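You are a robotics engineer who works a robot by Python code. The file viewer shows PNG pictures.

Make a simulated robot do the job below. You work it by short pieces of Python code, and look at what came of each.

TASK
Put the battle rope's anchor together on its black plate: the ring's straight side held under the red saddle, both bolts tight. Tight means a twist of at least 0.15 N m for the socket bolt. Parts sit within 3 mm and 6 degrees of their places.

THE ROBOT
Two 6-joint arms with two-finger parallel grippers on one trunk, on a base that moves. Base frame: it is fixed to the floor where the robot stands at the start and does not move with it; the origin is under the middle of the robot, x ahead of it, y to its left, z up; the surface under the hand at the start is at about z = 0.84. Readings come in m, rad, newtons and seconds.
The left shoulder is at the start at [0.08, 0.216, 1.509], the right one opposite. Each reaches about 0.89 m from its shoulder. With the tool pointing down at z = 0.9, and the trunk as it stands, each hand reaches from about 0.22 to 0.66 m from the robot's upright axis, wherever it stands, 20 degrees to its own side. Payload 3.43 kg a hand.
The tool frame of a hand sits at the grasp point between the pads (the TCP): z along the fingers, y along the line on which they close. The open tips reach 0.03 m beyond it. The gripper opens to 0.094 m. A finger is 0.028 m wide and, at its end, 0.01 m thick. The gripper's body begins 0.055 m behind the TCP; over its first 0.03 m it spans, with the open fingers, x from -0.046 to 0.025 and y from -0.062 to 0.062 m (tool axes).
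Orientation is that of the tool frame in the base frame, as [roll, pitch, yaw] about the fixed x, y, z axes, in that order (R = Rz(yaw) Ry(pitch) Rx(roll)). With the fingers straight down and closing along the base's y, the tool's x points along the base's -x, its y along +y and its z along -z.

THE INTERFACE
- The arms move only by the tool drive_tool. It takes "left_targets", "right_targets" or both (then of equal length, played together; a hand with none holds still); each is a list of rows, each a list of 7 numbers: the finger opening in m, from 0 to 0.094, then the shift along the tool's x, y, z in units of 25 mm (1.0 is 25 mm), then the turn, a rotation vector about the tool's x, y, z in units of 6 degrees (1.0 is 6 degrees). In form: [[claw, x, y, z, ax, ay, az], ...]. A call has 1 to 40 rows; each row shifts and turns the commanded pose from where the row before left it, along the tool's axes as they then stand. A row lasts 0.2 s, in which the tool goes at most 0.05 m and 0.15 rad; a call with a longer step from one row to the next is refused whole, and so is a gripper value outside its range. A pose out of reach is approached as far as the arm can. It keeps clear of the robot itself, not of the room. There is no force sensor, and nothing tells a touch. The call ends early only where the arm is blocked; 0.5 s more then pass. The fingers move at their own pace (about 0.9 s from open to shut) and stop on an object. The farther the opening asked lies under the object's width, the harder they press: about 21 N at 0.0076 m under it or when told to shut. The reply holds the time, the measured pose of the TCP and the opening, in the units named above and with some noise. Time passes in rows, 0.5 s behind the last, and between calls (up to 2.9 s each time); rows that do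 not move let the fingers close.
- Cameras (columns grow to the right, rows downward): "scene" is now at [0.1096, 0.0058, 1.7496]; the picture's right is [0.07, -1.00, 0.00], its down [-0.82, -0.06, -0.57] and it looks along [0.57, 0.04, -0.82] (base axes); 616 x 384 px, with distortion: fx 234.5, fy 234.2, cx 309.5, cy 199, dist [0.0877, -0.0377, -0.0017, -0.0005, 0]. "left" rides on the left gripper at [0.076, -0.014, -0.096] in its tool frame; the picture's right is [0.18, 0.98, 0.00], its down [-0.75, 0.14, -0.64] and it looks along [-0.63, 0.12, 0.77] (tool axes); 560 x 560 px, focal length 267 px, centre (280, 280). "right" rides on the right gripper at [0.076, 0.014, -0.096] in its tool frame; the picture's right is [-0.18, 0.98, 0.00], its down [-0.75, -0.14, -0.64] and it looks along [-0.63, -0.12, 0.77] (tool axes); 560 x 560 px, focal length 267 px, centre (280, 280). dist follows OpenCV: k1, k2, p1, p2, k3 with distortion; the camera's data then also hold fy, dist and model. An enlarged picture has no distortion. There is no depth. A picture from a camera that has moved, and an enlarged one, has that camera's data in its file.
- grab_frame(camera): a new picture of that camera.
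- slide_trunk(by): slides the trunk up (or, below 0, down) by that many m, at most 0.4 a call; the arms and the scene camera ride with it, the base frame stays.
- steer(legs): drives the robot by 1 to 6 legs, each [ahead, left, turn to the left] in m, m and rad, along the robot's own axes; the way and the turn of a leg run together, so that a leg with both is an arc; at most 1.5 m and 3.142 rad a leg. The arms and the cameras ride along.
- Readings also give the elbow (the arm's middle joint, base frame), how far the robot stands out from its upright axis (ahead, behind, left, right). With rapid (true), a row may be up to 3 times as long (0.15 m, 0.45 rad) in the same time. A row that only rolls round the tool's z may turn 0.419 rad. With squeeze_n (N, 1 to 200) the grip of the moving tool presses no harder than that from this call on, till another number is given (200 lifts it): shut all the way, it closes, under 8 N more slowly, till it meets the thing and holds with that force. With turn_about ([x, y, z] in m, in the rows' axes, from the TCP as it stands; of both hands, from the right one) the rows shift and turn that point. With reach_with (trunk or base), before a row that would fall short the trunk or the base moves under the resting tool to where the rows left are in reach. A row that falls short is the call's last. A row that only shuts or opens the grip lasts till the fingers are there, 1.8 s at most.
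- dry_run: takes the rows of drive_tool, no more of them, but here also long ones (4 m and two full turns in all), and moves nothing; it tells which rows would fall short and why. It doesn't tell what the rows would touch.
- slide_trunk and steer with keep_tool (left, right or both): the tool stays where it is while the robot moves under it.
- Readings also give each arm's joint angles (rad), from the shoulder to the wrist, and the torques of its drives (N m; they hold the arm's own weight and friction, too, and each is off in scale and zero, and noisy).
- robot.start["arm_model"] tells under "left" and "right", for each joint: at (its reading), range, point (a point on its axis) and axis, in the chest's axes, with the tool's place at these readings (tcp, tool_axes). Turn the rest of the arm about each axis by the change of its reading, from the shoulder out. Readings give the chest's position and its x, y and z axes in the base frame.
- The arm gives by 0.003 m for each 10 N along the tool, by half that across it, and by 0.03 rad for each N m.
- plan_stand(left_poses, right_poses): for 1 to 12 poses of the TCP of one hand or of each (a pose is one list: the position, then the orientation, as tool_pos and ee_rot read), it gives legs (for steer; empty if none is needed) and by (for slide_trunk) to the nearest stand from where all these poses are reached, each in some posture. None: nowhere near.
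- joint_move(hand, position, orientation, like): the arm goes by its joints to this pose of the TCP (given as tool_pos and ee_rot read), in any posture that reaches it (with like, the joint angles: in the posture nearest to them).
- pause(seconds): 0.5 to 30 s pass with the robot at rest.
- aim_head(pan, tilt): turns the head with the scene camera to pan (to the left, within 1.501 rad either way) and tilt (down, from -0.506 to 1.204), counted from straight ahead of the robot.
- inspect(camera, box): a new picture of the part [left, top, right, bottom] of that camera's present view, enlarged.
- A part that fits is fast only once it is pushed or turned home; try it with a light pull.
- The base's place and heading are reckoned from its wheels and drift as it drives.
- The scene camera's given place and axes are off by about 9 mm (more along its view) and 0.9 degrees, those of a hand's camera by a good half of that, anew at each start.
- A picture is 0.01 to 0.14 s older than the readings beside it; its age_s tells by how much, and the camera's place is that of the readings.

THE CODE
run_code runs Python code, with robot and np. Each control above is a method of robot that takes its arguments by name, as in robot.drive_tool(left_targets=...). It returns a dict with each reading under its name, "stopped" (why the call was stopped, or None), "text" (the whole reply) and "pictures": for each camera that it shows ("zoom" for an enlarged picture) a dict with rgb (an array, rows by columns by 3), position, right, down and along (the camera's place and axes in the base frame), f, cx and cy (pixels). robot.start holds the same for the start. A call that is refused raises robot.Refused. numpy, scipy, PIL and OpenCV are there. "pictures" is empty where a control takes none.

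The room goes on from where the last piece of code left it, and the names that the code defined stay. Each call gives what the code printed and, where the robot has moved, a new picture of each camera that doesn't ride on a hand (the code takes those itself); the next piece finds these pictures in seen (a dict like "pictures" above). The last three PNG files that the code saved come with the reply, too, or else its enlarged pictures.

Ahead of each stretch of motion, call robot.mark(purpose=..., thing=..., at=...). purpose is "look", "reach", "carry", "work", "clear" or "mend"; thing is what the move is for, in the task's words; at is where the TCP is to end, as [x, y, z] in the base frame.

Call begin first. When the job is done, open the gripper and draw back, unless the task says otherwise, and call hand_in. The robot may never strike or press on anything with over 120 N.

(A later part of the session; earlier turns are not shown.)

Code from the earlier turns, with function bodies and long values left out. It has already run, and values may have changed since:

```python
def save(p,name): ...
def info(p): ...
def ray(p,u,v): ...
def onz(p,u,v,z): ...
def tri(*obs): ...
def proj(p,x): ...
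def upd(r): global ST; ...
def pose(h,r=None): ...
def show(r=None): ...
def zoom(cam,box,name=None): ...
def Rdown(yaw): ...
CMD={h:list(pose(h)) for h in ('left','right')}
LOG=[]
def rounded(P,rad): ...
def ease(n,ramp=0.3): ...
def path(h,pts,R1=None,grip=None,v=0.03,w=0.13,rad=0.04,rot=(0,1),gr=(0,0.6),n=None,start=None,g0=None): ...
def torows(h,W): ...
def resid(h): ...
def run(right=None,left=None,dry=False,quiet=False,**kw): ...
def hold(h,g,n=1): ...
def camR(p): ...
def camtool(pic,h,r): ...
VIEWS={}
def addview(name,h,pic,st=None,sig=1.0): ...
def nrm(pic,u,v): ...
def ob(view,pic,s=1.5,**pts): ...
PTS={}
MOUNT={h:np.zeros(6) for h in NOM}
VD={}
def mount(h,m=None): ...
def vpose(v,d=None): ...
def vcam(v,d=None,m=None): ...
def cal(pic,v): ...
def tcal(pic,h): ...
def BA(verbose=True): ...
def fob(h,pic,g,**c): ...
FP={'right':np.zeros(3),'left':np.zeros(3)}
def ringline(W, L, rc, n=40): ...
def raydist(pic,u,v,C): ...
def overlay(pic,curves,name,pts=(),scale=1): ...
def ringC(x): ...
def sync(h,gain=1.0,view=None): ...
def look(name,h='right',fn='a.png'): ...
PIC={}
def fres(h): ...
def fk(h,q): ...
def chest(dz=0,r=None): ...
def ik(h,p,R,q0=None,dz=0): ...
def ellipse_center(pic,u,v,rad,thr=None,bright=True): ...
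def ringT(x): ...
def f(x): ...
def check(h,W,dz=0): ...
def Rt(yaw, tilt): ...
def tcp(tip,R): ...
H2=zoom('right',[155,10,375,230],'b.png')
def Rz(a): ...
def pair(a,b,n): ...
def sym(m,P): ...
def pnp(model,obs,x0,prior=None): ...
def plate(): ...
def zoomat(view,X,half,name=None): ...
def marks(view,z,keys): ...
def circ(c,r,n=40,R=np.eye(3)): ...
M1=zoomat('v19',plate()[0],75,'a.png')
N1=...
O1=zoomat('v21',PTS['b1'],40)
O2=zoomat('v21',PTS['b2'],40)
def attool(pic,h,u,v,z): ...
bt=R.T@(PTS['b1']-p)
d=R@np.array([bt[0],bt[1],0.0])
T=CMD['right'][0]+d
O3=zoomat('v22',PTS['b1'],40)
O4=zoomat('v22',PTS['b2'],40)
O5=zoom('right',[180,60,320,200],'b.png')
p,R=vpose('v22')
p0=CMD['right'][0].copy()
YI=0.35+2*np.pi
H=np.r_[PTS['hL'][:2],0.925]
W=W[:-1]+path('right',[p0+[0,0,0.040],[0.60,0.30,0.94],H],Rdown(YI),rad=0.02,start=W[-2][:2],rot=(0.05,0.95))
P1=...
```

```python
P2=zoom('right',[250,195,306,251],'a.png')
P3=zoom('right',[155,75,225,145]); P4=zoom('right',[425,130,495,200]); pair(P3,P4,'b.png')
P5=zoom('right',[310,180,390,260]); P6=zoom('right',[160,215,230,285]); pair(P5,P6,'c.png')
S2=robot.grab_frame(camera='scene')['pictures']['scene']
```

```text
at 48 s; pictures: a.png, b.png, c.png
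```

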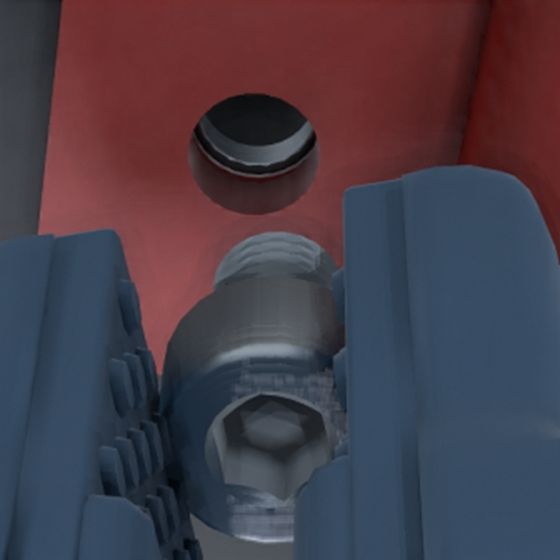

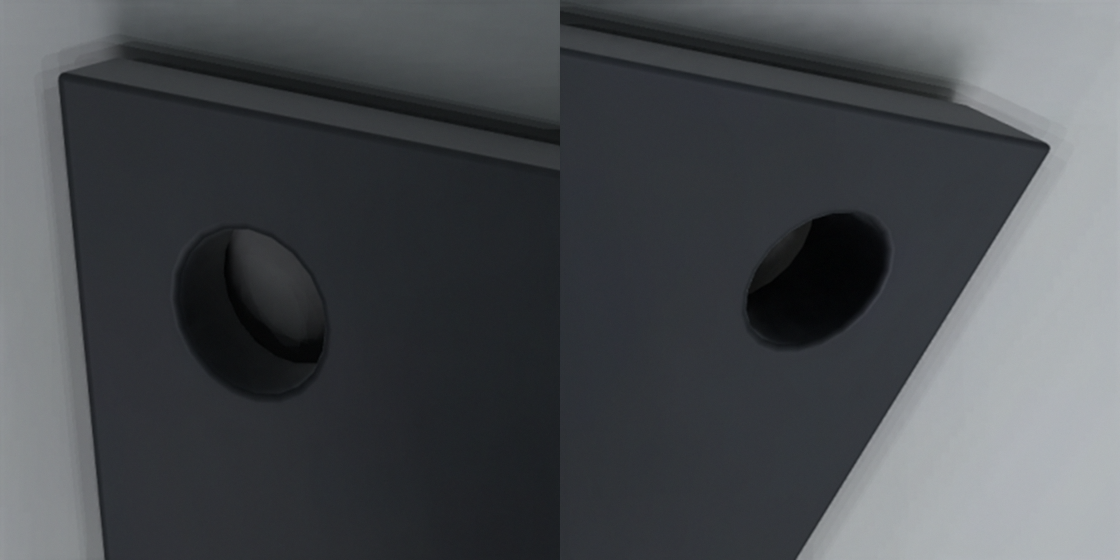

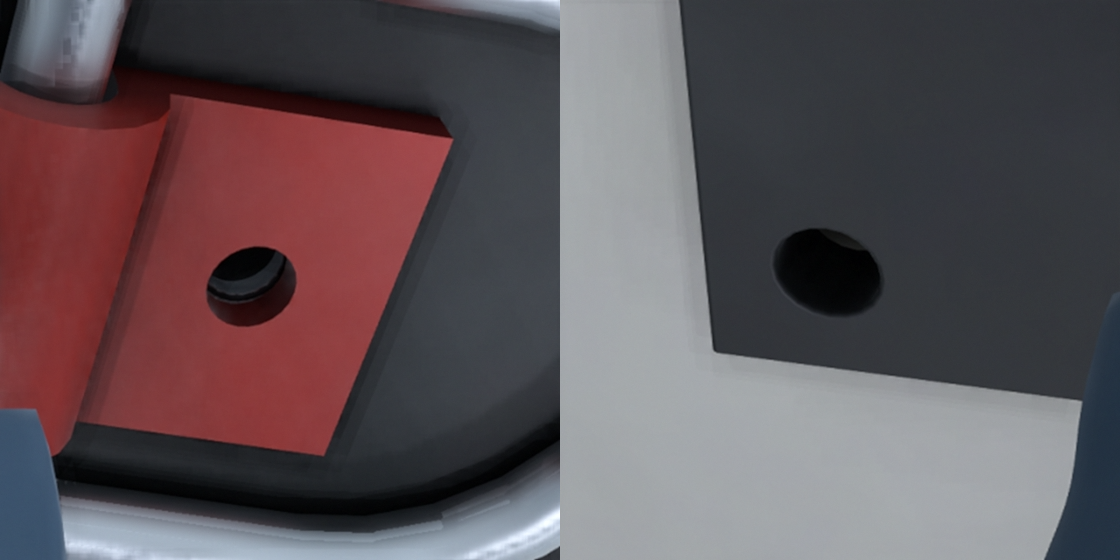

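```python
ob('v23',P3,s=2.5,cFL=(251,313),pFL=(59,75)); ob('v23',P4,s=2.5,cFR=(258.5,281),pFR=(492,147)); ob('v23',P6,s=2.5,cNL=(268,272),pNL=(153,351))
ob('v23',P5,s=2,th2=(251.5,286),tD=(453,138),tB=(325,455)); ob('v23',P2,s=2.5,th1=(254,154)); ob('v23',P1,s=1.5,tC=(166,158))
BA(False); print(VD['v23']*1000,{k:PTS[k] for k in ('th1','hL','th2','hR')}); p,R=vpose('v23'); print(p,CMD['right'][0])
c=tcal(P2,'right'); hz=0.0273; hc=attool(P2,'right',268,447,hz); print(hc)
overlay(c,[circ(hc,0.0065),circ(hc,0.0038),circ(hc+[0,0,0.008],0.0065),circ(hc+[0,0,0.022],0.004),circ(hc+[0,0,0.024],0.004)],'a.png',scale=2)
```

```text
[-0.1972 -0.4173 -0.1858 -0.1059  0.0223 -0.0278] {'th1': array([0.5593, 0.3376, 0.8578]), 'hL': array([0.56  , 0.3376, 0.8526]), 'th2': array([0.5599, 0.2874, 0.8577]), 'hR': array([0.5602, 0.2875, 0.8526])}
[0.5614 0.336  0.9254] [0.5599 0.3375 0.925 ]
[ 0.0002 -0.0004  0.0273]
at 48 s; pictures: a.png
```

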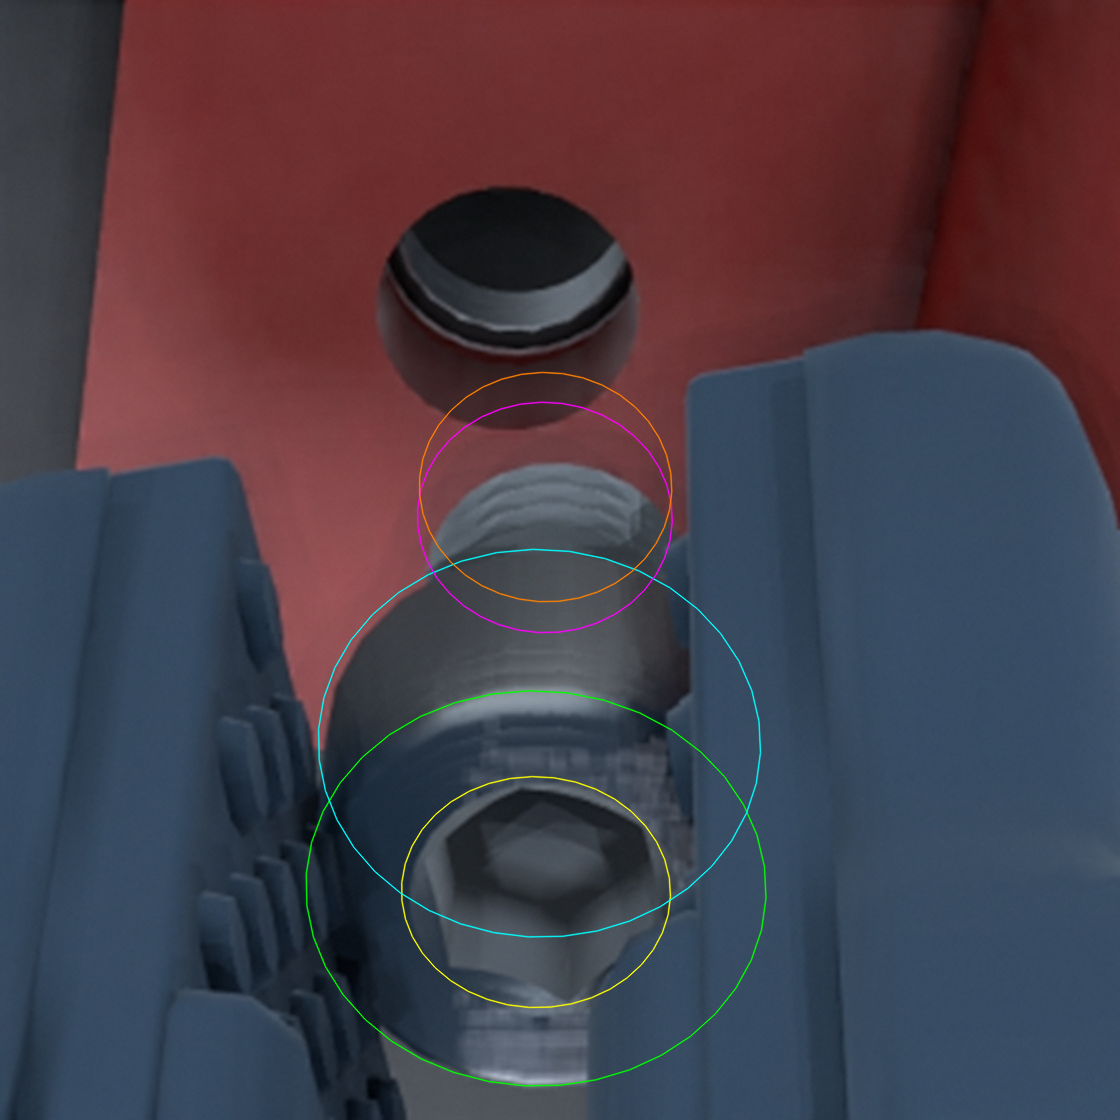

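```python
def onplane(pic,u,v,p0,n):
    o,d=ray(pic,u,v); return o+d*((np.array(p0)-o)@n)/(d@n)
c=cal(M1,'v19'); ex=np.array([np.cos(0.007),np.sin(0.007),0])
print('near end apex',onplane(c,263,232,PTS['tA'],ex),onplane(c,260,217,PTS['tA'],ex),'far',onplane(c,297,407,PTS['tC'],ex))
c=cal(P1,'v23'); print(onplane(c,473,246,PTS['tC'],ex),onplane(c,474,228,PTS['tC'],ex))
BT=np.array([0.0002,-0.0001,0.0273+0.020])
tip=p+R@BT; tgt=(PTS['th1']*0.6+PTS['hL']*0.4); tgt[2]=PTS['th1'][2]+0.002
print(tip,tgt)
r=run(right=path('right',[CMD['right'][0]+tgt-tip],n=4))
look('v24',fn=None); VIEWS['v24']['sig']=2
P2=zoom('right',[250,195,306,251]); P3=zoomat('v24',PTS['cFL'],40); P4=zoomat('v24',PTS['cFR'],40); P5=zoomat('v24',PTS['th2'],45)
pair(marks('v24',P3,['cFL','pFL']),marks('v24',P4,['cFR','pFR']),'b.png'); pair(marks('v24',P2,['th1']),marks('v24',P5,['th2','tD','tB']),'a.png')
```

```text
near end apex [0.5413 0.3132 0.8716] [0.5413 0.3126 0.865 ] far [0.5775 0.3132 0.8697]
[0.5775 0.3138 0.8697] [0.5775 0.3131 0.8641]
[0.5614 0.3362 0.8781] [0.5596 0.3376 0.8598]
right rows 4 pos [0.5589, 0.3365, 0.907] grip 0.0111 resid mm/mrad [ 0.8 -2.4  0.3] [0.1 4.3 1. ] q [-0.518, 0.204, 0.0, 1.581, 0.002, -1.785, -2.71] tau [-1.42, 13.83, -0.88, 7.99, -0.09, 0.07, 0.0]
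cFL [281.6 277.9]
pFL [88.5 46.7]
cFR [277.5 279.1]
pFR [511. 152.]
th1 [279.7 269.9]
th2 [279.1 279.8]
tD [479.5 140.2]
tB [345.2 436.8]
at 49 s; pictures: scene, b.png, a.png
```

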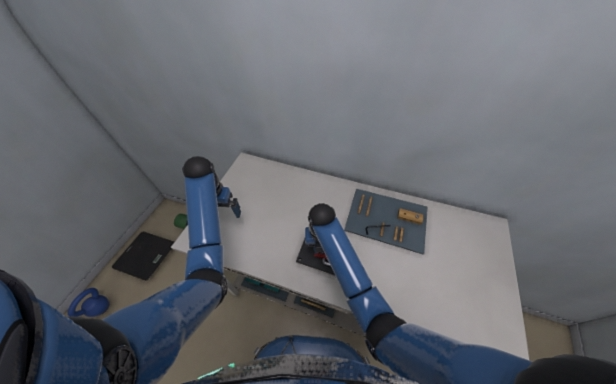

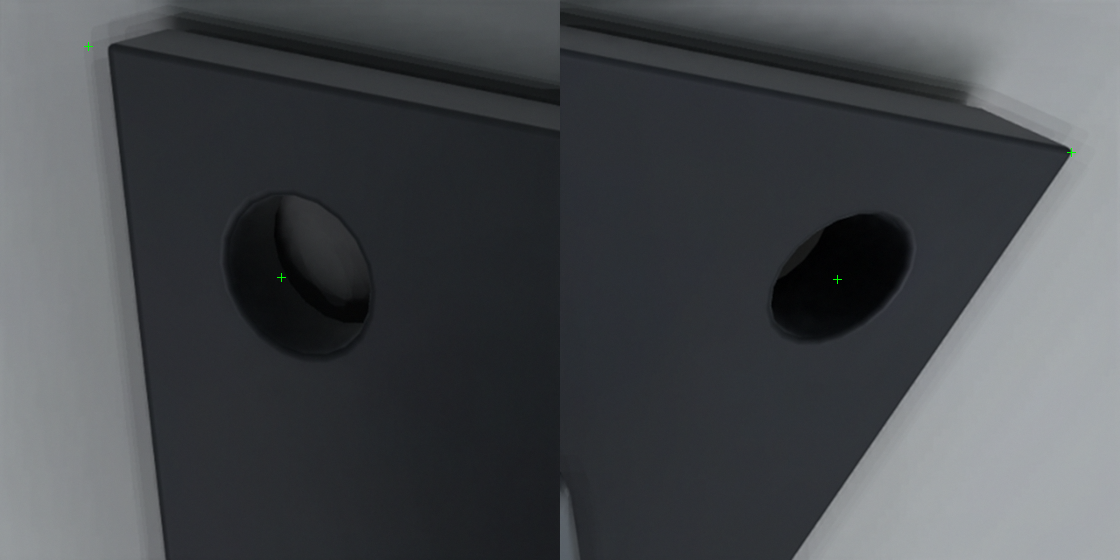

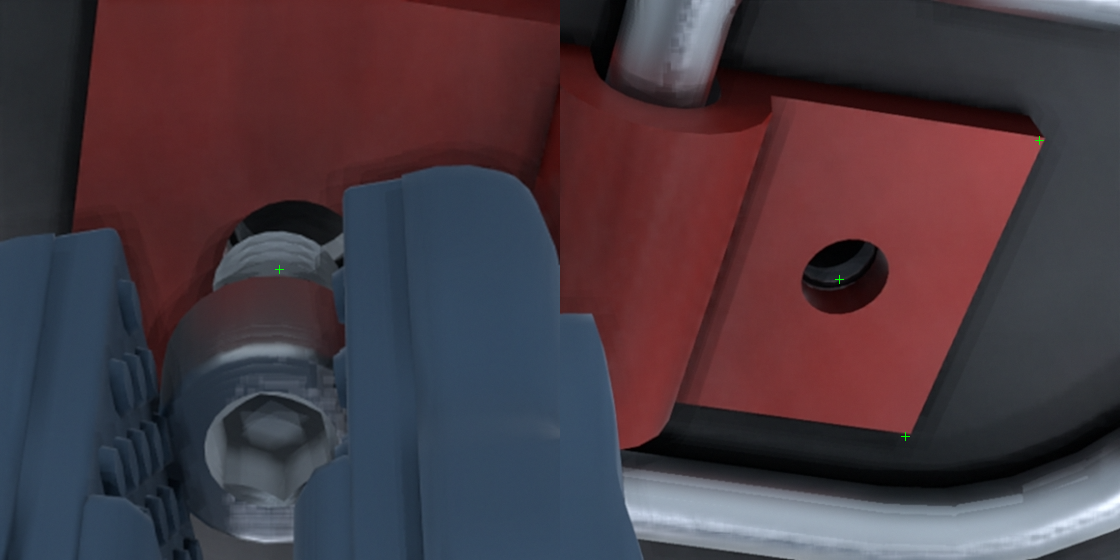

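```python
ob('v24',P3,s=2.5,cFL=(298,276),pFL=(108,46)); ob('v24',P4,s=2.5,cFR=(281.5,278),pFR=(513,150)); ob('v24',P5,s=2,th2=(285,276),tD=(484,137),tB=(351,433))
BA(False); p,R=vpose('v24'); print(VD['v24']*1000,p,CMD['right'][0])
tip=p+R@BT; print('tip',tip,PTS['th1'],PTS['hL'])
overlay(cal(P2,'v24'),[circ(PTS['th1'],0.0045),circ(p+R@(BT-[0,0,0.002]),0.004)],'a.png')
```

```text
[-0.0831  0.7589  0.876   0.4666 -0.3452  0.5406] [0.5595 0.3384 0.9072] [0.5581 0.3389 0.9067]
tip [0.5596 0.3386 0.8599] [0.5593 0.3375 0.8577] [0.56   0.3375 0.8525]
at 49 s; pictures: a.png
```

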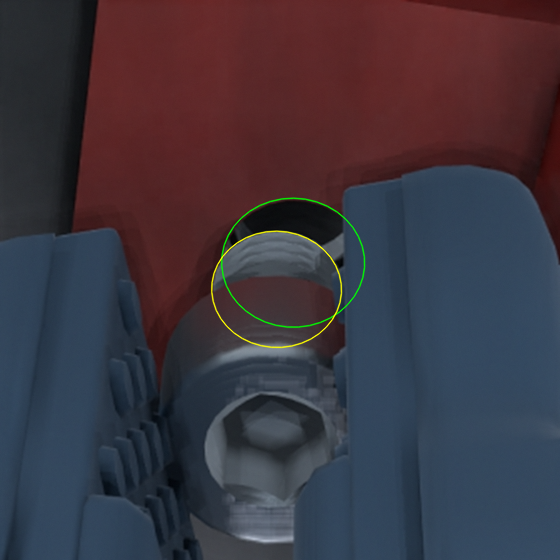

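```python
p0=CMD['right'][0].copy()
robot.mark(purpose='work',thing='the first bolt',at=[0.5597,0.3375,0.898])
W=path('right',[p0+[0.0001,-0.0011,-0.0008]],n=2)
W+=path('right',[p0+[0.0002,-0.0011,-0.0072]],Rdown(0.1),n=4,start=W[-1][:2])
r=run(right=W)
def locate(v,keys,half=40):
    look(v,fn=None); VIEWS[v]['sig']=2; Z=[zoomat(v,PTS[k[0]],half) for k in keys]
    return Z,[marks(v,z,k) for z,k in zip(Z,keys)]
Z,Mk=locate('v25',[['cFL','pFL'],['cFR','pFR'],['th2','tD','tB']],45); P2=zoom('right',[250,195,306,251])
pair(Mk[0],Mk[1],'b.png'); pair(P2,Mk[2],'a.png')
```

```text
right rows 6 pos [0.5585, 0.3366, 0.9001] grip 0.0111 resid mm/mrad [ 0.2 -1.2  0.6] [ 1.2  4.1 -0. ] q [-0.515, 0.201, 0.0, 1.564, 0.003, -1.766, -2.461] tau [-1.15, 14.53, -0.29, 7.41, -0.08, 0.03, 0.09]
cFL [282.  278.3]
pFL [ 81.3 133.7]
cFR [277.5 278.8]
pFR [514.   75.7]
th2 [277.3 279.5]
tD [459.2  81.5]
tB [398.7 427.7]
at 50 s; pictures: scene, b.png, a.png
```

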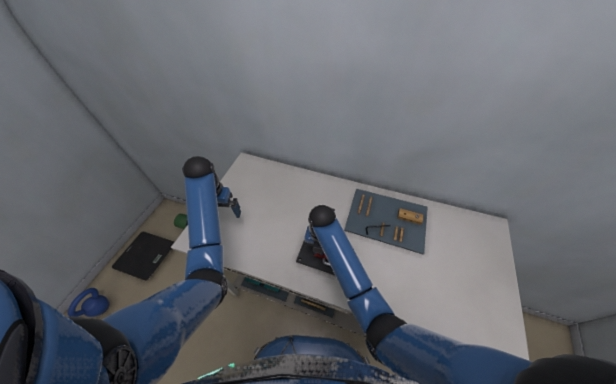

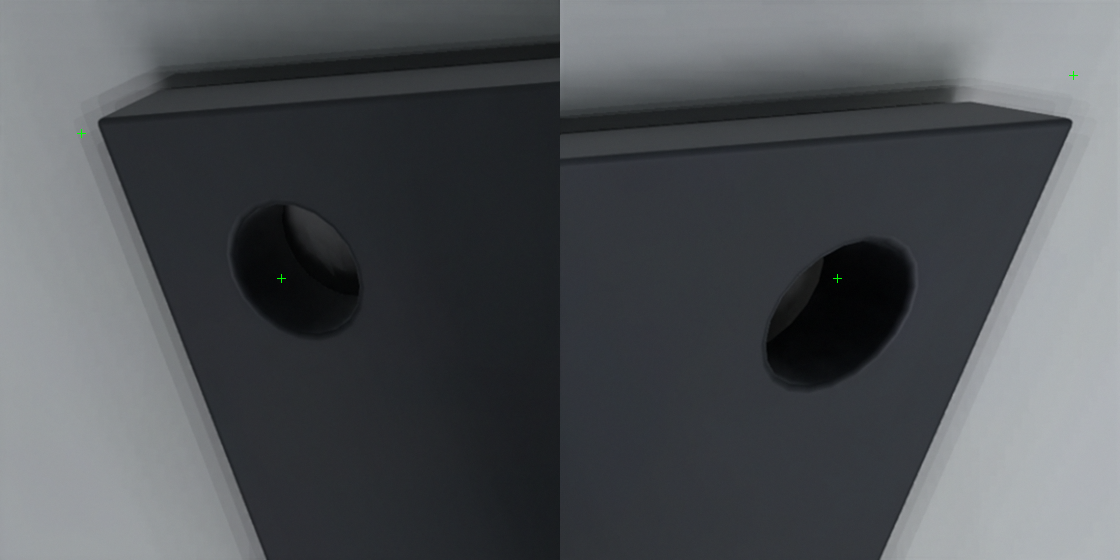

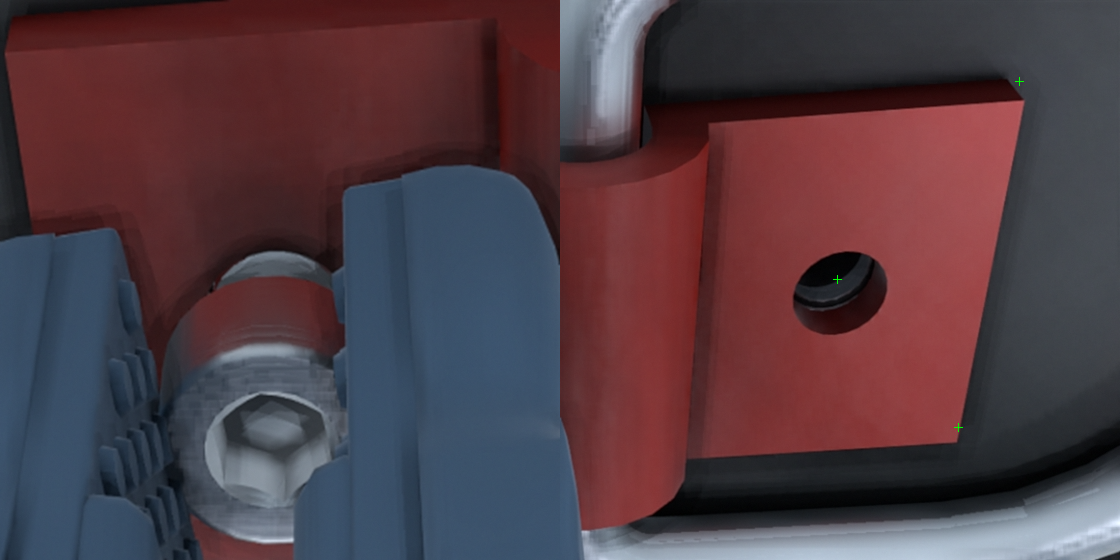

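```python
VIEWS['v25']['sig']=np.array([2,2,2,2,2,20.])
ob('v25',Z[0],s=2.5,cFL=(295.5,270),pFL=(97,121)); ob('v25',Z[1],s=2.5,cFR=(280,314),pFR=(514,120)); ob('v25',Z[2],s=2,th2=(280,293),tD=(464,100),tB=(398,442))
BA(False); p,R=vpose('v25'); print(VD['v25']*1000,p,CMD['right'][0],PIC['v25']['age_s'])
tip=p+R@BT; print('tip',tip,PTS['th1'],PTS['hL'])
overlay(cal(P2,'v25'),[circ(PTS['th1'],0.0045)],'a.png')
Zs=zoom('scene',[285,222,365,292],'b.png')
```

```text
[ 0.4898  0.4239  0.0792  0.1247 -0.6355 18.4317] [0.5595 0.3373 0.9002] [0.5583 0.3378 0.8995] 0.12
tip [0.5595 0.3375 0.8529] [0.5593 0.3375 0.8577] [0.56   0.3375 0.8525]
at 50 s; pictures: a.png, b.png
```

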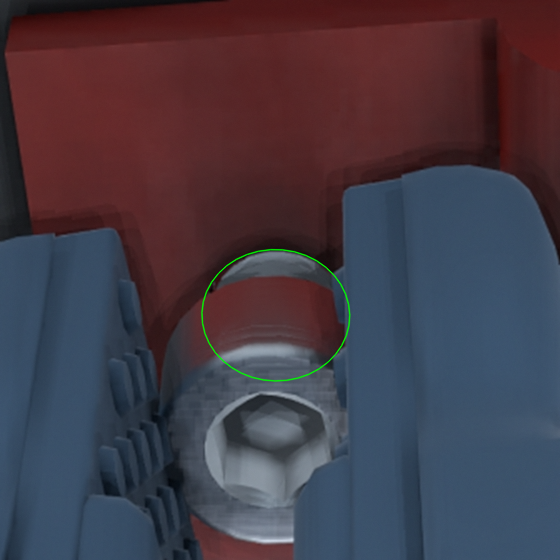

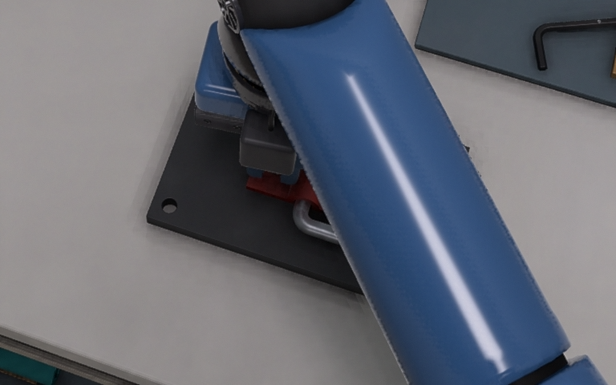

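```python
print([ (l[0]['time']) for l in LOG[-5:]])
def settle(W,n=1): return W+[W[-1]]*n
p0=CMD['right'][0].copy()
r=run(right=settle(path('right',[p0+[0.0002,0,-0.003]],n=3)))
Z,Mk=locate('v26',[['cFL','pFL'],['cFR','pFR'],['th2','tD','tB']],45); P2=zoom('right',[250,195,306,251])
pair(Mk[0],Mk[1],'b.png'); pair(P2,Mk[2],'a.png')
```

```text
[41.2, 42.5, 47.6, 48.7, 50.2]
right rows 4 pos [0.5593, 0.3369, 0.8989] grip 0.0111 resid mm/mrad [ 0.8 -0.9  2.4] [ 1.2  4.1 -0. ] q [-0.515, 0.201, 0.0, 1.559, 0.003, -1.761, -2.463] tau [-1.28, 13.18, -0.06, 7.34, 0.01, 0.24, 0.0]
cFL [279.6 279.9]
pFL [ 78.4 135.3]
cFR [277.8 281.8]
pFR [515.7  79.1]
th2 [278.9 281.7]
tD [462.1  84.2]
tB [400.4 429.6]
at 51 s; pictures: scene, b.png, a.png
```

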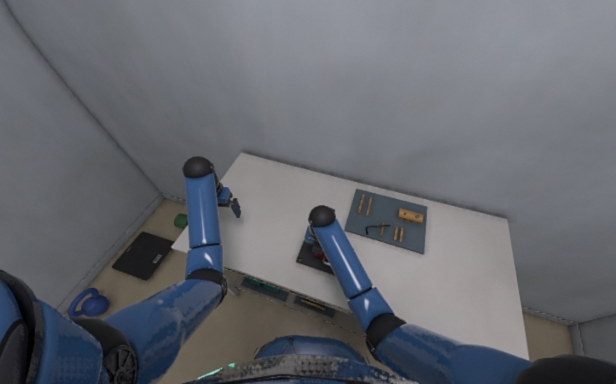

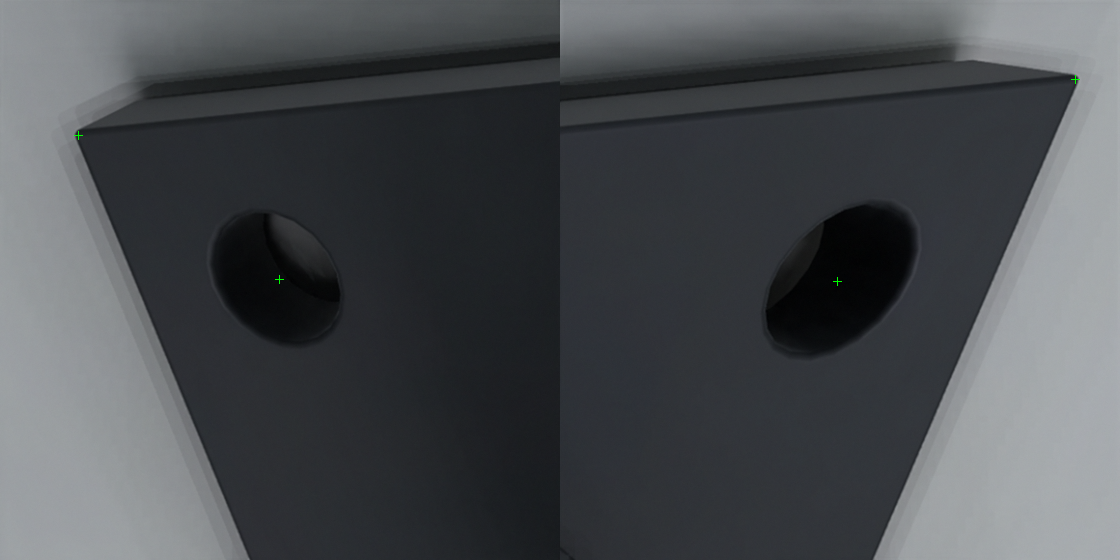

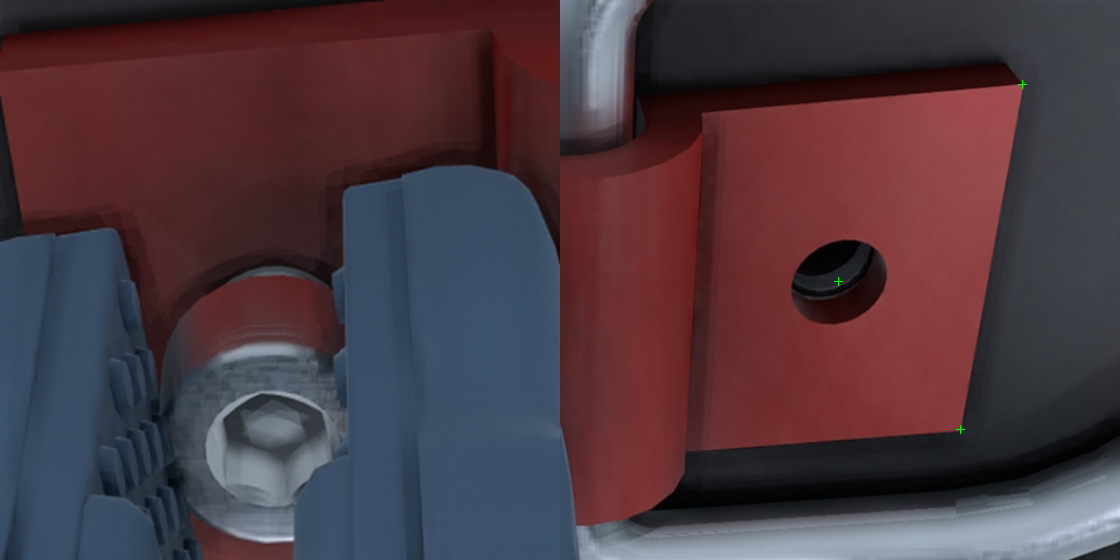

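```python
ob('v26',Z[0],s=2.5,cFL=(275.5,278),pFL=(76,131)); ob('v26',Z[1],s=2.5,cFR=(281,279),pFR=(517,77)); ob('v26',Z[2],s=2,th2=(279,282),tD=(462,85),tB=(400,430))
for v in ('v16','v17','v21','v24','v20','v15','v12','v10','v7','v8'): VIEWS[v]['sig']=max(np.max(VIEWS[v]['sig']),1.5)
BA(False); p,R=vpose('v26'); print(p,p+R@BT)
p0=CMD['right'][0].copy(); R0_=Rdown(0.006)
W=path('right',[p0+[0,0,0.001]],R0_,n=2)
W+=[(p0+[0,0,0.0015],R0_,0.0155),(p0+[0,0,0.002],R0_,0.0155),(p0+[0,0,0.002],R0_,0.0155)]
robot.mark(purpose='clear',thing='the first bolt',at=[p0[0],p0[1],0.915])
W+=settle(path('right',[p0+[0,0,0.020]],start=W[-1][:2],g0=0.0155,grip=0.026,gr=(0.5,1),n=4))
r=run(right=W)
Z,Mk=locate('v27',[['cFL','pFL'],['cFR','pFR'],['th2','tD','tB']],45); P2=zoom('right',[240,180,310,250])
pair(Mk[0],Mk[1],'b.png'); pair(marks('v27',P2,[np.r_[PTS['hL'][:2],0.8713]]),Mk[2],'a.png')
```

```text
[0.5594 0.3373 0.8985] [0.5595 0.3374 0.8512]
right rows 10 pos [0.5594, 0.3372, 0.9162] grip 0.0258 resid mm/mrad [ 0.9 -0.6 -0.3] [ 1.6  3.  -1. ] q [-0.515, 0.204, 0.0, 1.613, 0.003, -1.819, -2.365] tau [-0.68, 15.01, -0.16, 7.33, 0.08, -0.05, 0.0]
cFL [278.1 280.3]
pFL [ 97.3 168.5]
cFR [277.3 280. ]
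pFR [482.2  60.8]
th2 [281.8 277.3]
tD [432.   70.7]
tB [416.2 411.3]
[0.56   0.3375 0.8713] [296.  346.3]
at 54 s; pictures: scene, b.png, a.png
```

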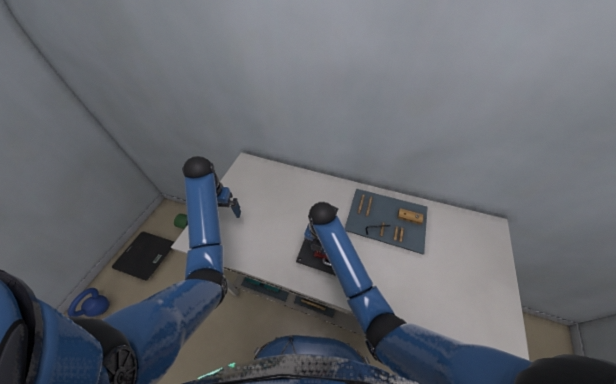

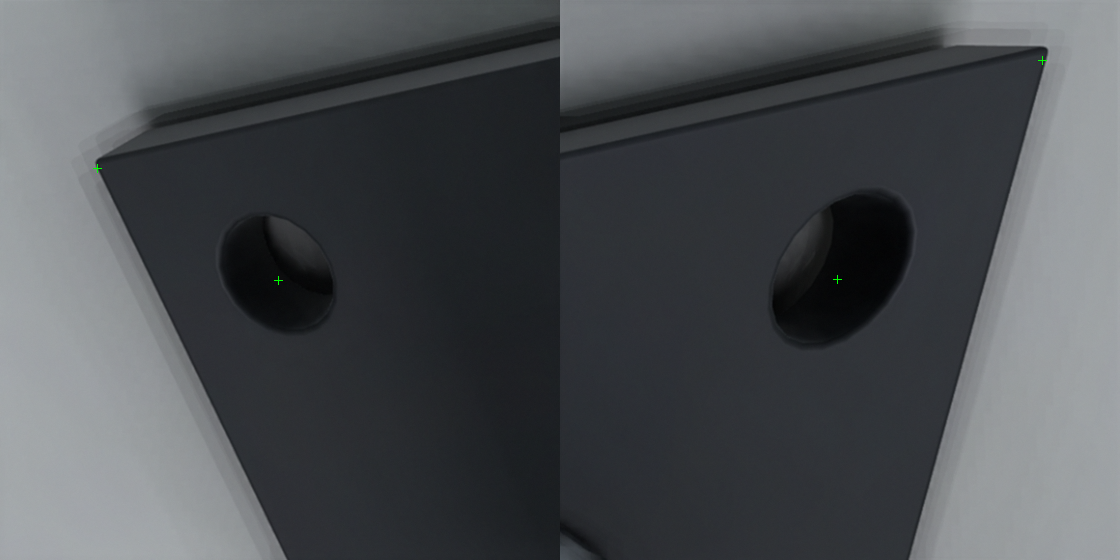

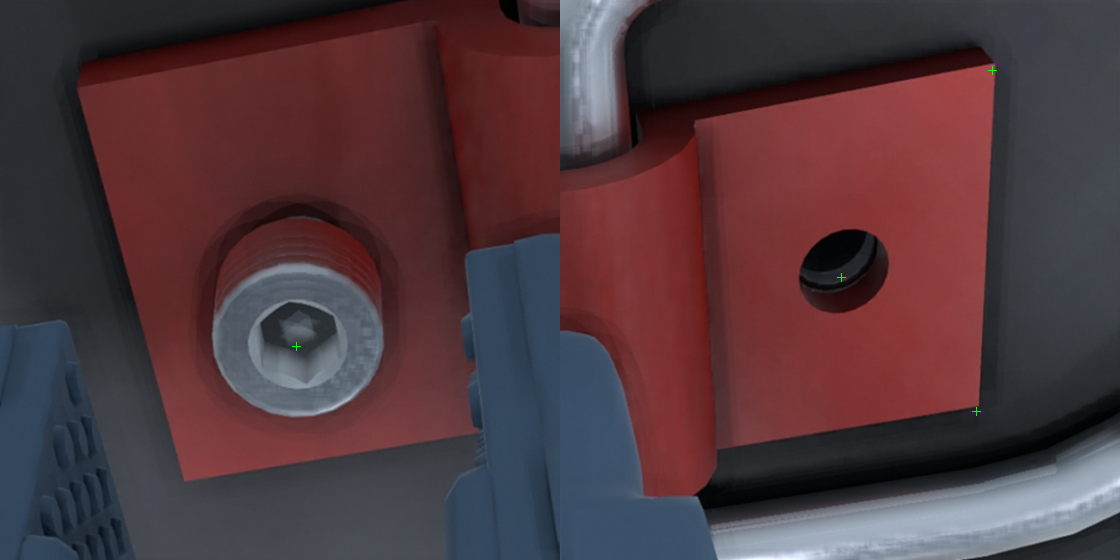

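```python
ob('v27',Z[0],s=2.5,cFL=(276,273),pFL=(94,159)); ob('v27',Z[1],s=2.5,cFR=(282,269),pFR=(488,47)); ob('v27',Z[2],s=2,th2=(283.5,271),tD=(434,65),tB=(419,405))
ob('v27',P2,s=2,tC=(77,87),tA=(184,481),B1=(297,343)); HEX1=(P2,'v27')
BA(False); print(onz(cal(P2,'v27'),297,343,0.8713),PTS['hL'])
sync('right',0.4,'v27')
p0=CMD['right'][0].copy(); H=np.r_[PTS['b2'][:2],0.908]
W=settle(path('right',[p0+[0.02,-0.015,0.012],[0.80,0.04,0.93],H],Rdown(1.5*np.pi),grip=0.024,rad=0.03,rot=(0.05,0.9)))
if check('right',W)>0:
    robot.mark(purpose='reach',thing='the second bolt',at=[H[0],H[1],0.899])
    r=run(right=W)
    look('v28',fn='c.png'); VIEWS['v28']['sig']=1.2; N1=zoomat('v28',PTS['b2'],40); N2=zoom('right',[205,130,315,240]); pair(marks('v28',N1,['b2']),N2,'a.png')
```

```text
[0.5597 0.3375 0.8713] [0.5601 0.3375 0.8527]
min margin (np.float64(0.165), 5, array([0.597, 0.298, 0.929])) end q [ 0.3   0.68  0.    0.82  0.   -1.5  -1.61]
right rows 20 pos [0.8284, 0.0129, 0.9078] grip 0.0243 resid mm/mrad [ 1.5 -2.  -0.2] [ 2.  -2.6  4.8] q [0.304, 0.681, 0.0, 0.831, 0.002, -1.508, -1.616] tau [-0.98, 22.21, -0.62, 8.23, -0.18, -0.02, 0.02]
b2 [283.4 277.8]
at 58 s; pictures: scene, c.png, a.png
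```

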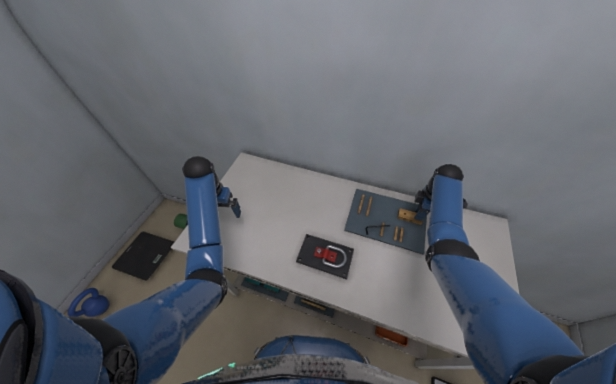

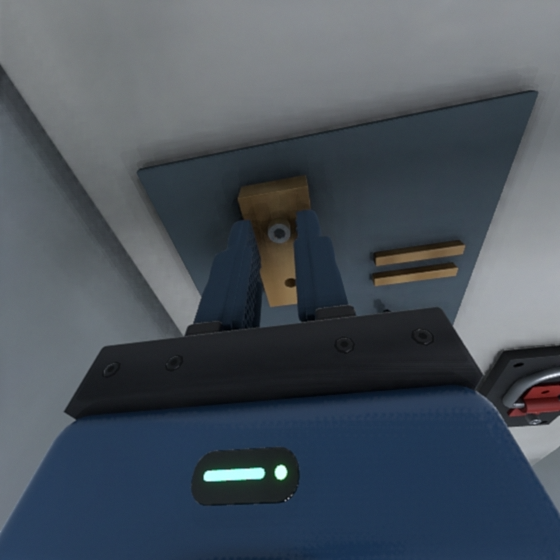

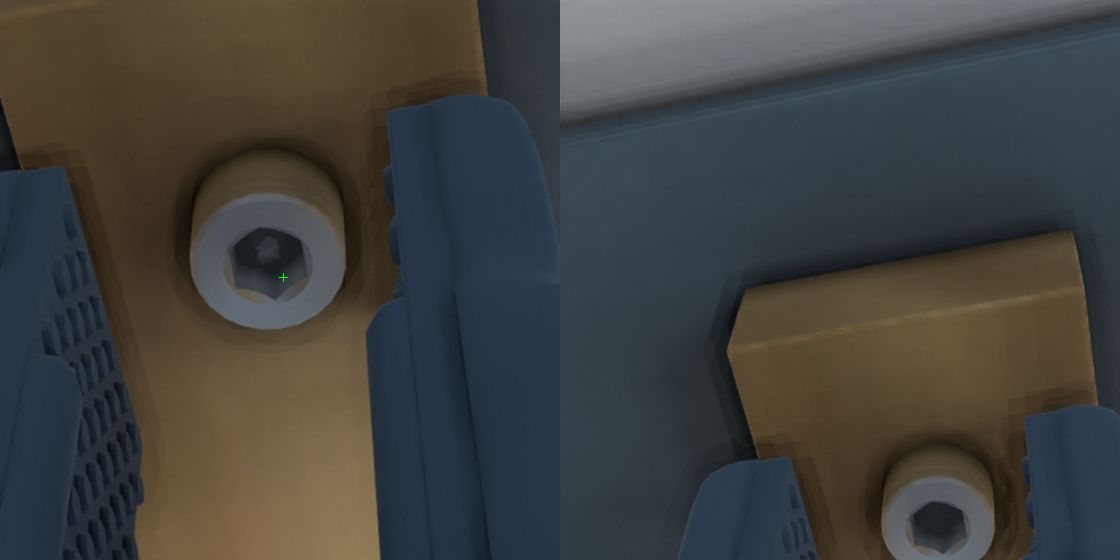

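```python
N2b=N2
N2a=dict(cx=(280-200)*560/110,cy=(280-70)*560/110,f=266.8*560/110)
ob('v20',N2a,s=2,kC=(42,167),kD=(463,68)); ob('v10',H2,s=1.5,kD=(16,189),kC=(93,413)); ob('v22',O5,s=2,kC=(89,177),kD=(457,91))
ob('v28',N2b,s=2,kC=(167,349),kD=(523,287)); ob('v28',N1,s=2,b2=(268,264))
BA(False); p,R=vpose('v28'); bt=R.T@(PTS['b2']-p); print(VD['v28']*1000,p,CMD['right'][0],'bolt in tool',bt)
d=R@(bt-[0,0,0.0258])
r=run(right=settle(path('right',[CMD['right'][0]+d],grip=0.019,n=3)))
look('v29',fn=None); VIEWS['v29']['sig']=1.2; N1=zoomat('v29',PTS['b2'],40); N2=zoom('right',[205,140,315,250]); pair(marks('v29',N1,['b2']),marks('v29',N2,['kC','kD']),'a.png')
```

```text
[-0.8637  0.8787  0.2158  0.2231  0.3024 -0.1948] [0.8279 0.014  0.908 ] [0.8269 0.0149 0.908 ] bolt in tool [-0.0006  0.0008  0.0348]
right rows 4 pos [0.8268, 0.0153, 0.8992] grip 0.017 resid mm/mrad [ 0.7 -0.3  0.2] [ 2.  -2.6 -6.2] q [0.302, 0.684, 0.0, 0.794, 0.002, -1.477, -1.606] tau [-1.01, 21.55, -0.43, 7.64, -0.06, -0.03, 0.02]
b2 [278.9 276.7]
kC [144.3 333.3]
kD [516.1 265.5]
at 59 s; pictures: scene, a.png
```

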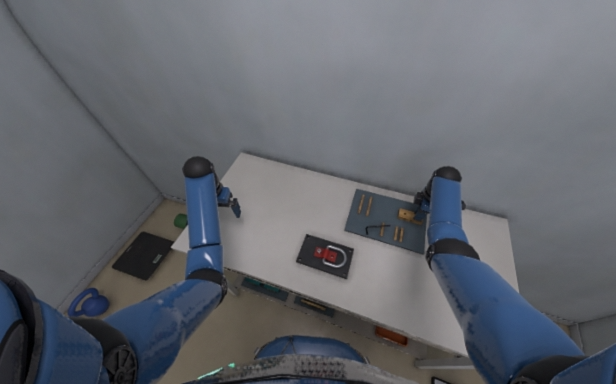

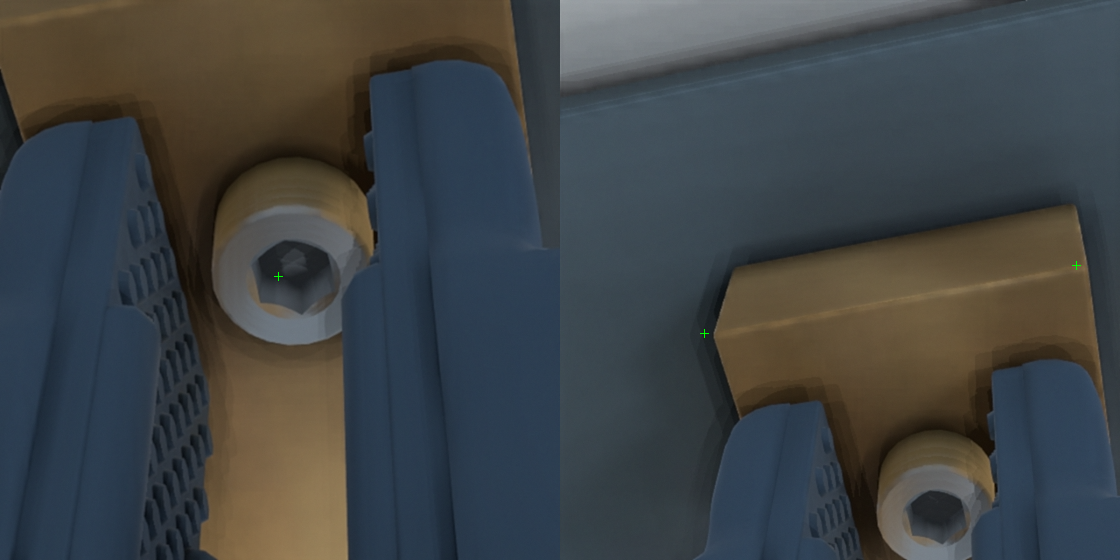

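```python
ob('v29',N2,s=2,kC=(154,335),kD=(526,265)); ob('v29',N1,s=2,b2=(293,278))
BA(False); p,R=vpose('v29'); bt=R.T@(PTS['b2']-p); print(VD['v29']*1000,p,CMD['right'][0],'bolt in tool',bt, attool(N1,'right',293,278,0.0258))
print(attool(N1,'right',135,120,0.0295),attool(N1,'right',371,76,0.0295))
```

```text
[ 0.8109 -0.1442 -0.0459 -0.0295 -0.0878 -0.1261] [0.8275 0.0143 0.899 ] [0.8261 0.0156 0.899 ] bolt in tool [-0.0003  0.0006  0.0258] [-0.0004  0.0007  0.0258]
[ 0.0136 -0.0092  0.0295] [0.014  0.0094 0.0295]
at 59 s; pictures: none, as the robot has not moved
```

```python
T=CMD['right'][0]+R@np.array([bt[0],bt[1],0.0])
r=run(right=[(T,CMD['right'][1],0.004)]*3)
O3=zoom('right',[250,195,306,251],'b.png')
p0=CMD['right'][0].copy(); H=np.r_[PTS['hR'][:2],0.910]
W=path('right',[p0+[0.0005,-0.0005,0.02]],v=0.01)
W=settle(W[:-1]+path('right',[p0+[0,0,0.036],[0.60,0.255,0.932],[0.565,0.283,0.925],H],rad=0.02,start=W[-2][:2]))
if r['right_grip_width']>0.009 and check('right',W)>0:
    robot.mark(purpose='carry',thing='the second bolt',at=[H[0],H[1],0.897])
    r=run(right=W)
    Z,Mk=locate('v30',[['cNR','pNR'],['cFR','pFR'],['tB','tA']],45); P2=zoom('right',[250,195,306,251]); save(PIC['v30'],'c.png')
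    pair(Mk[0],Mk[1],'b.png'); pair(marks('v30',P2,['th2']),Mk[2],'a.png')
```

```text
right rows 3 pos [0.8263, 0.0153, 0.8996] grip 0.0112 resid mm/mrad [ 0.8 -0.6  0.6] [ 2.  -4.6 -4.2] q [0.304, 0.681, 0.0, 0.801, 0.002, -1.478, -1.606] tau [-0.61, 20.47, -0.08, 6.19, -0.12, -0.11, 0.01]
min margin (np.float64(0.13), 5, array([0.6  , 0.254, 0.931])) end q [-0.43  0.11  0.    1.71  0.   -1.82 -0.88]
right rows 21 pos [0.5604, 0.2871, 0.9103] grip 0.0111 resid mm/mrad [ 0.1 -0.3  0.3] [ 2.  -2.6 -6.2] q [-0.424, 0.108, 0.0, 1.71, 0.0, -1.817, -0.878] tau [-0.72, 13.01, -0.11, 7.56, -0.02, 0.01, 0.06]
cNR [279.9 278.9]
pNR [437.4  51.1]
cFR [277.2 282.5]
pFR [ 81.8 159. ]
tB [282.1 282. ]
tA [370.3 872.8]
th2 [294.  255.9]
at 64 s; pictures: scene, c.png, b.png, a.png
```

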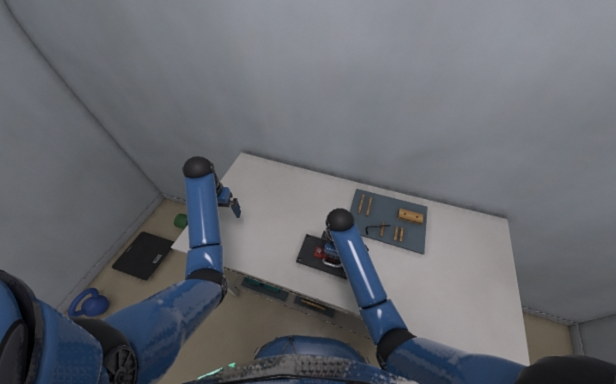

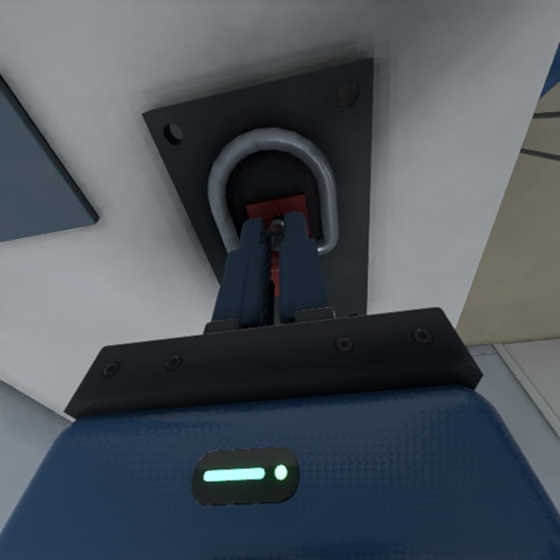

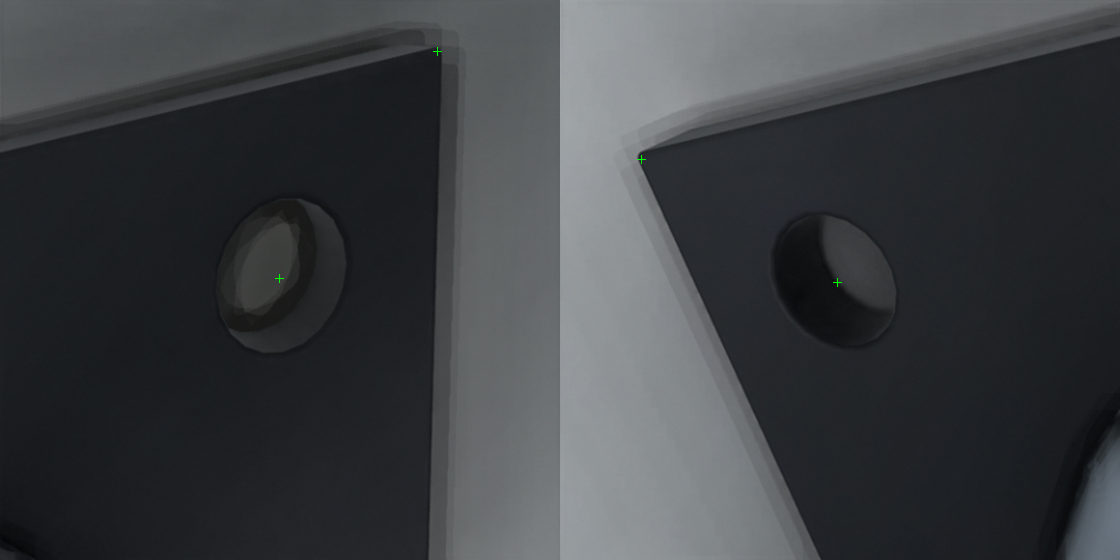

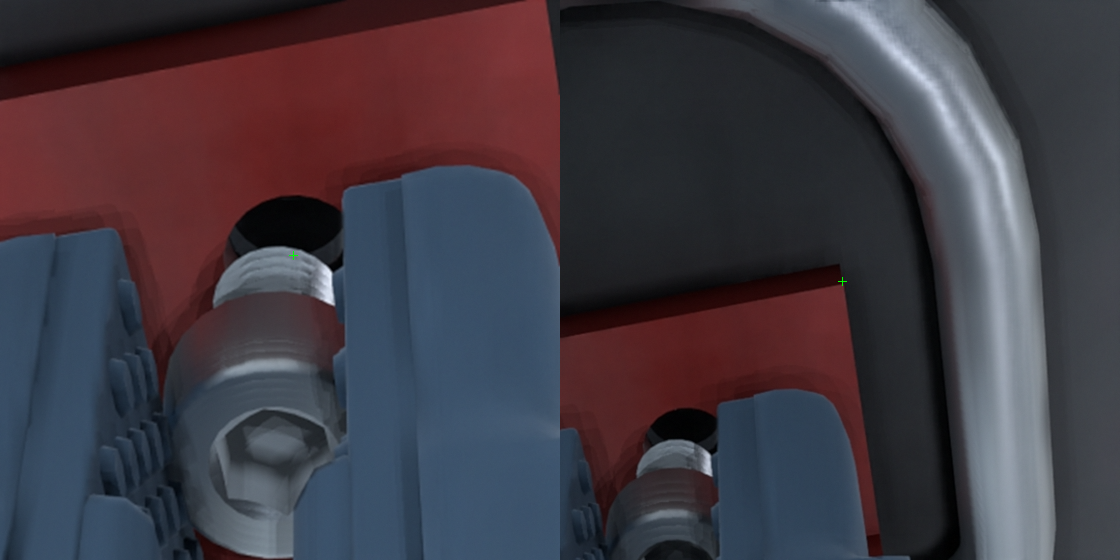

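```python
ob('v30',Z[0],s=2.5,cNR=(281.5,275.5),pNR=(441,44)); ob('v30',Z[1],s=2.5,cFR=(274,281),pFR=(76,154)); ob('v30',Z[2],s=2,tB=(283,283))
BA(False); p,R=vpose('v30'); hc=attool(P2,'right',273,464,0.0262); print(hc)
BT2=hc+[0,0,0.020]; tip=p+R@BT2; tgt=(PTS['th2']+PTS['hR'])/2; print(tip,PTS['th2'],PTS['hR'])
overlay(cal(P2,'v30'),[circ(PTS['th2'],0.0045),circ(p+R@(BT2-[0,0,0.002]),0.004),circ(p+R@hc,0.0065)],'a.png')
```

```text
[-0.0003 -0.0002  0.0262]
[0.5609 0.2867 0.8629] [0.56   0.2873 0.8579] [0.5603 0.2873 0.8527]
at 64 s; pictures: a.png
```

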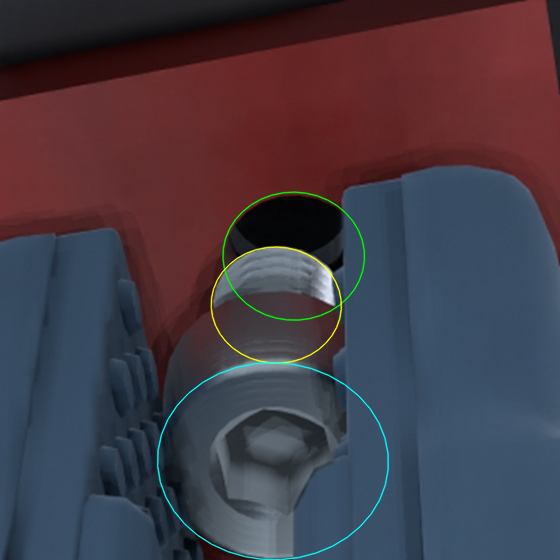

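```python
p0=CMD['right'][0].copy(); dxy=np.array([-0.0008,0.0006,0])
robot.mark(purpose='work',thing='the second bolt',at=[0.5601,0.2873,0.8975])
W=path('right',[p0+dxy+[0,0,-0.003],p0+dxy+[0,0,-0.0128]],n=7,rad=0.002)
r=run(right=settle(W))
Z,Mk=locate('v31',[['cNR','pNR'],['cFR','pFR'],['tB']],45); P2=zoom('right',[250,195,306,251])
pair(Mk[0],Mk[1],'b.png'); pair(marks('v31',P2,['th2']),Mk[2],'a.png')
```

```text
right rows 8 pos [0.5593, 0.2884, 0.8977] grip 0.0111 resid mm/mrad [-0.2  0.4  0.5] [-0.  -4.6 -6.2] q [-0.426, 0.108, 0.0, 1.677, -0.002, -1.782, -0.876] tau [-1.2, 11.57, -0.16, 5.96, 0.08, 0.18, 0.06]
cNR [282.4 279.5]
pNR [455.4  30.9]
cFR [279.6 281.4]
pFR [ 66.4 147.9]
tB [281.4 281.2]
th2 [277.3 325.7]
at 66 s; pictures: scene, b.png, a.png
```

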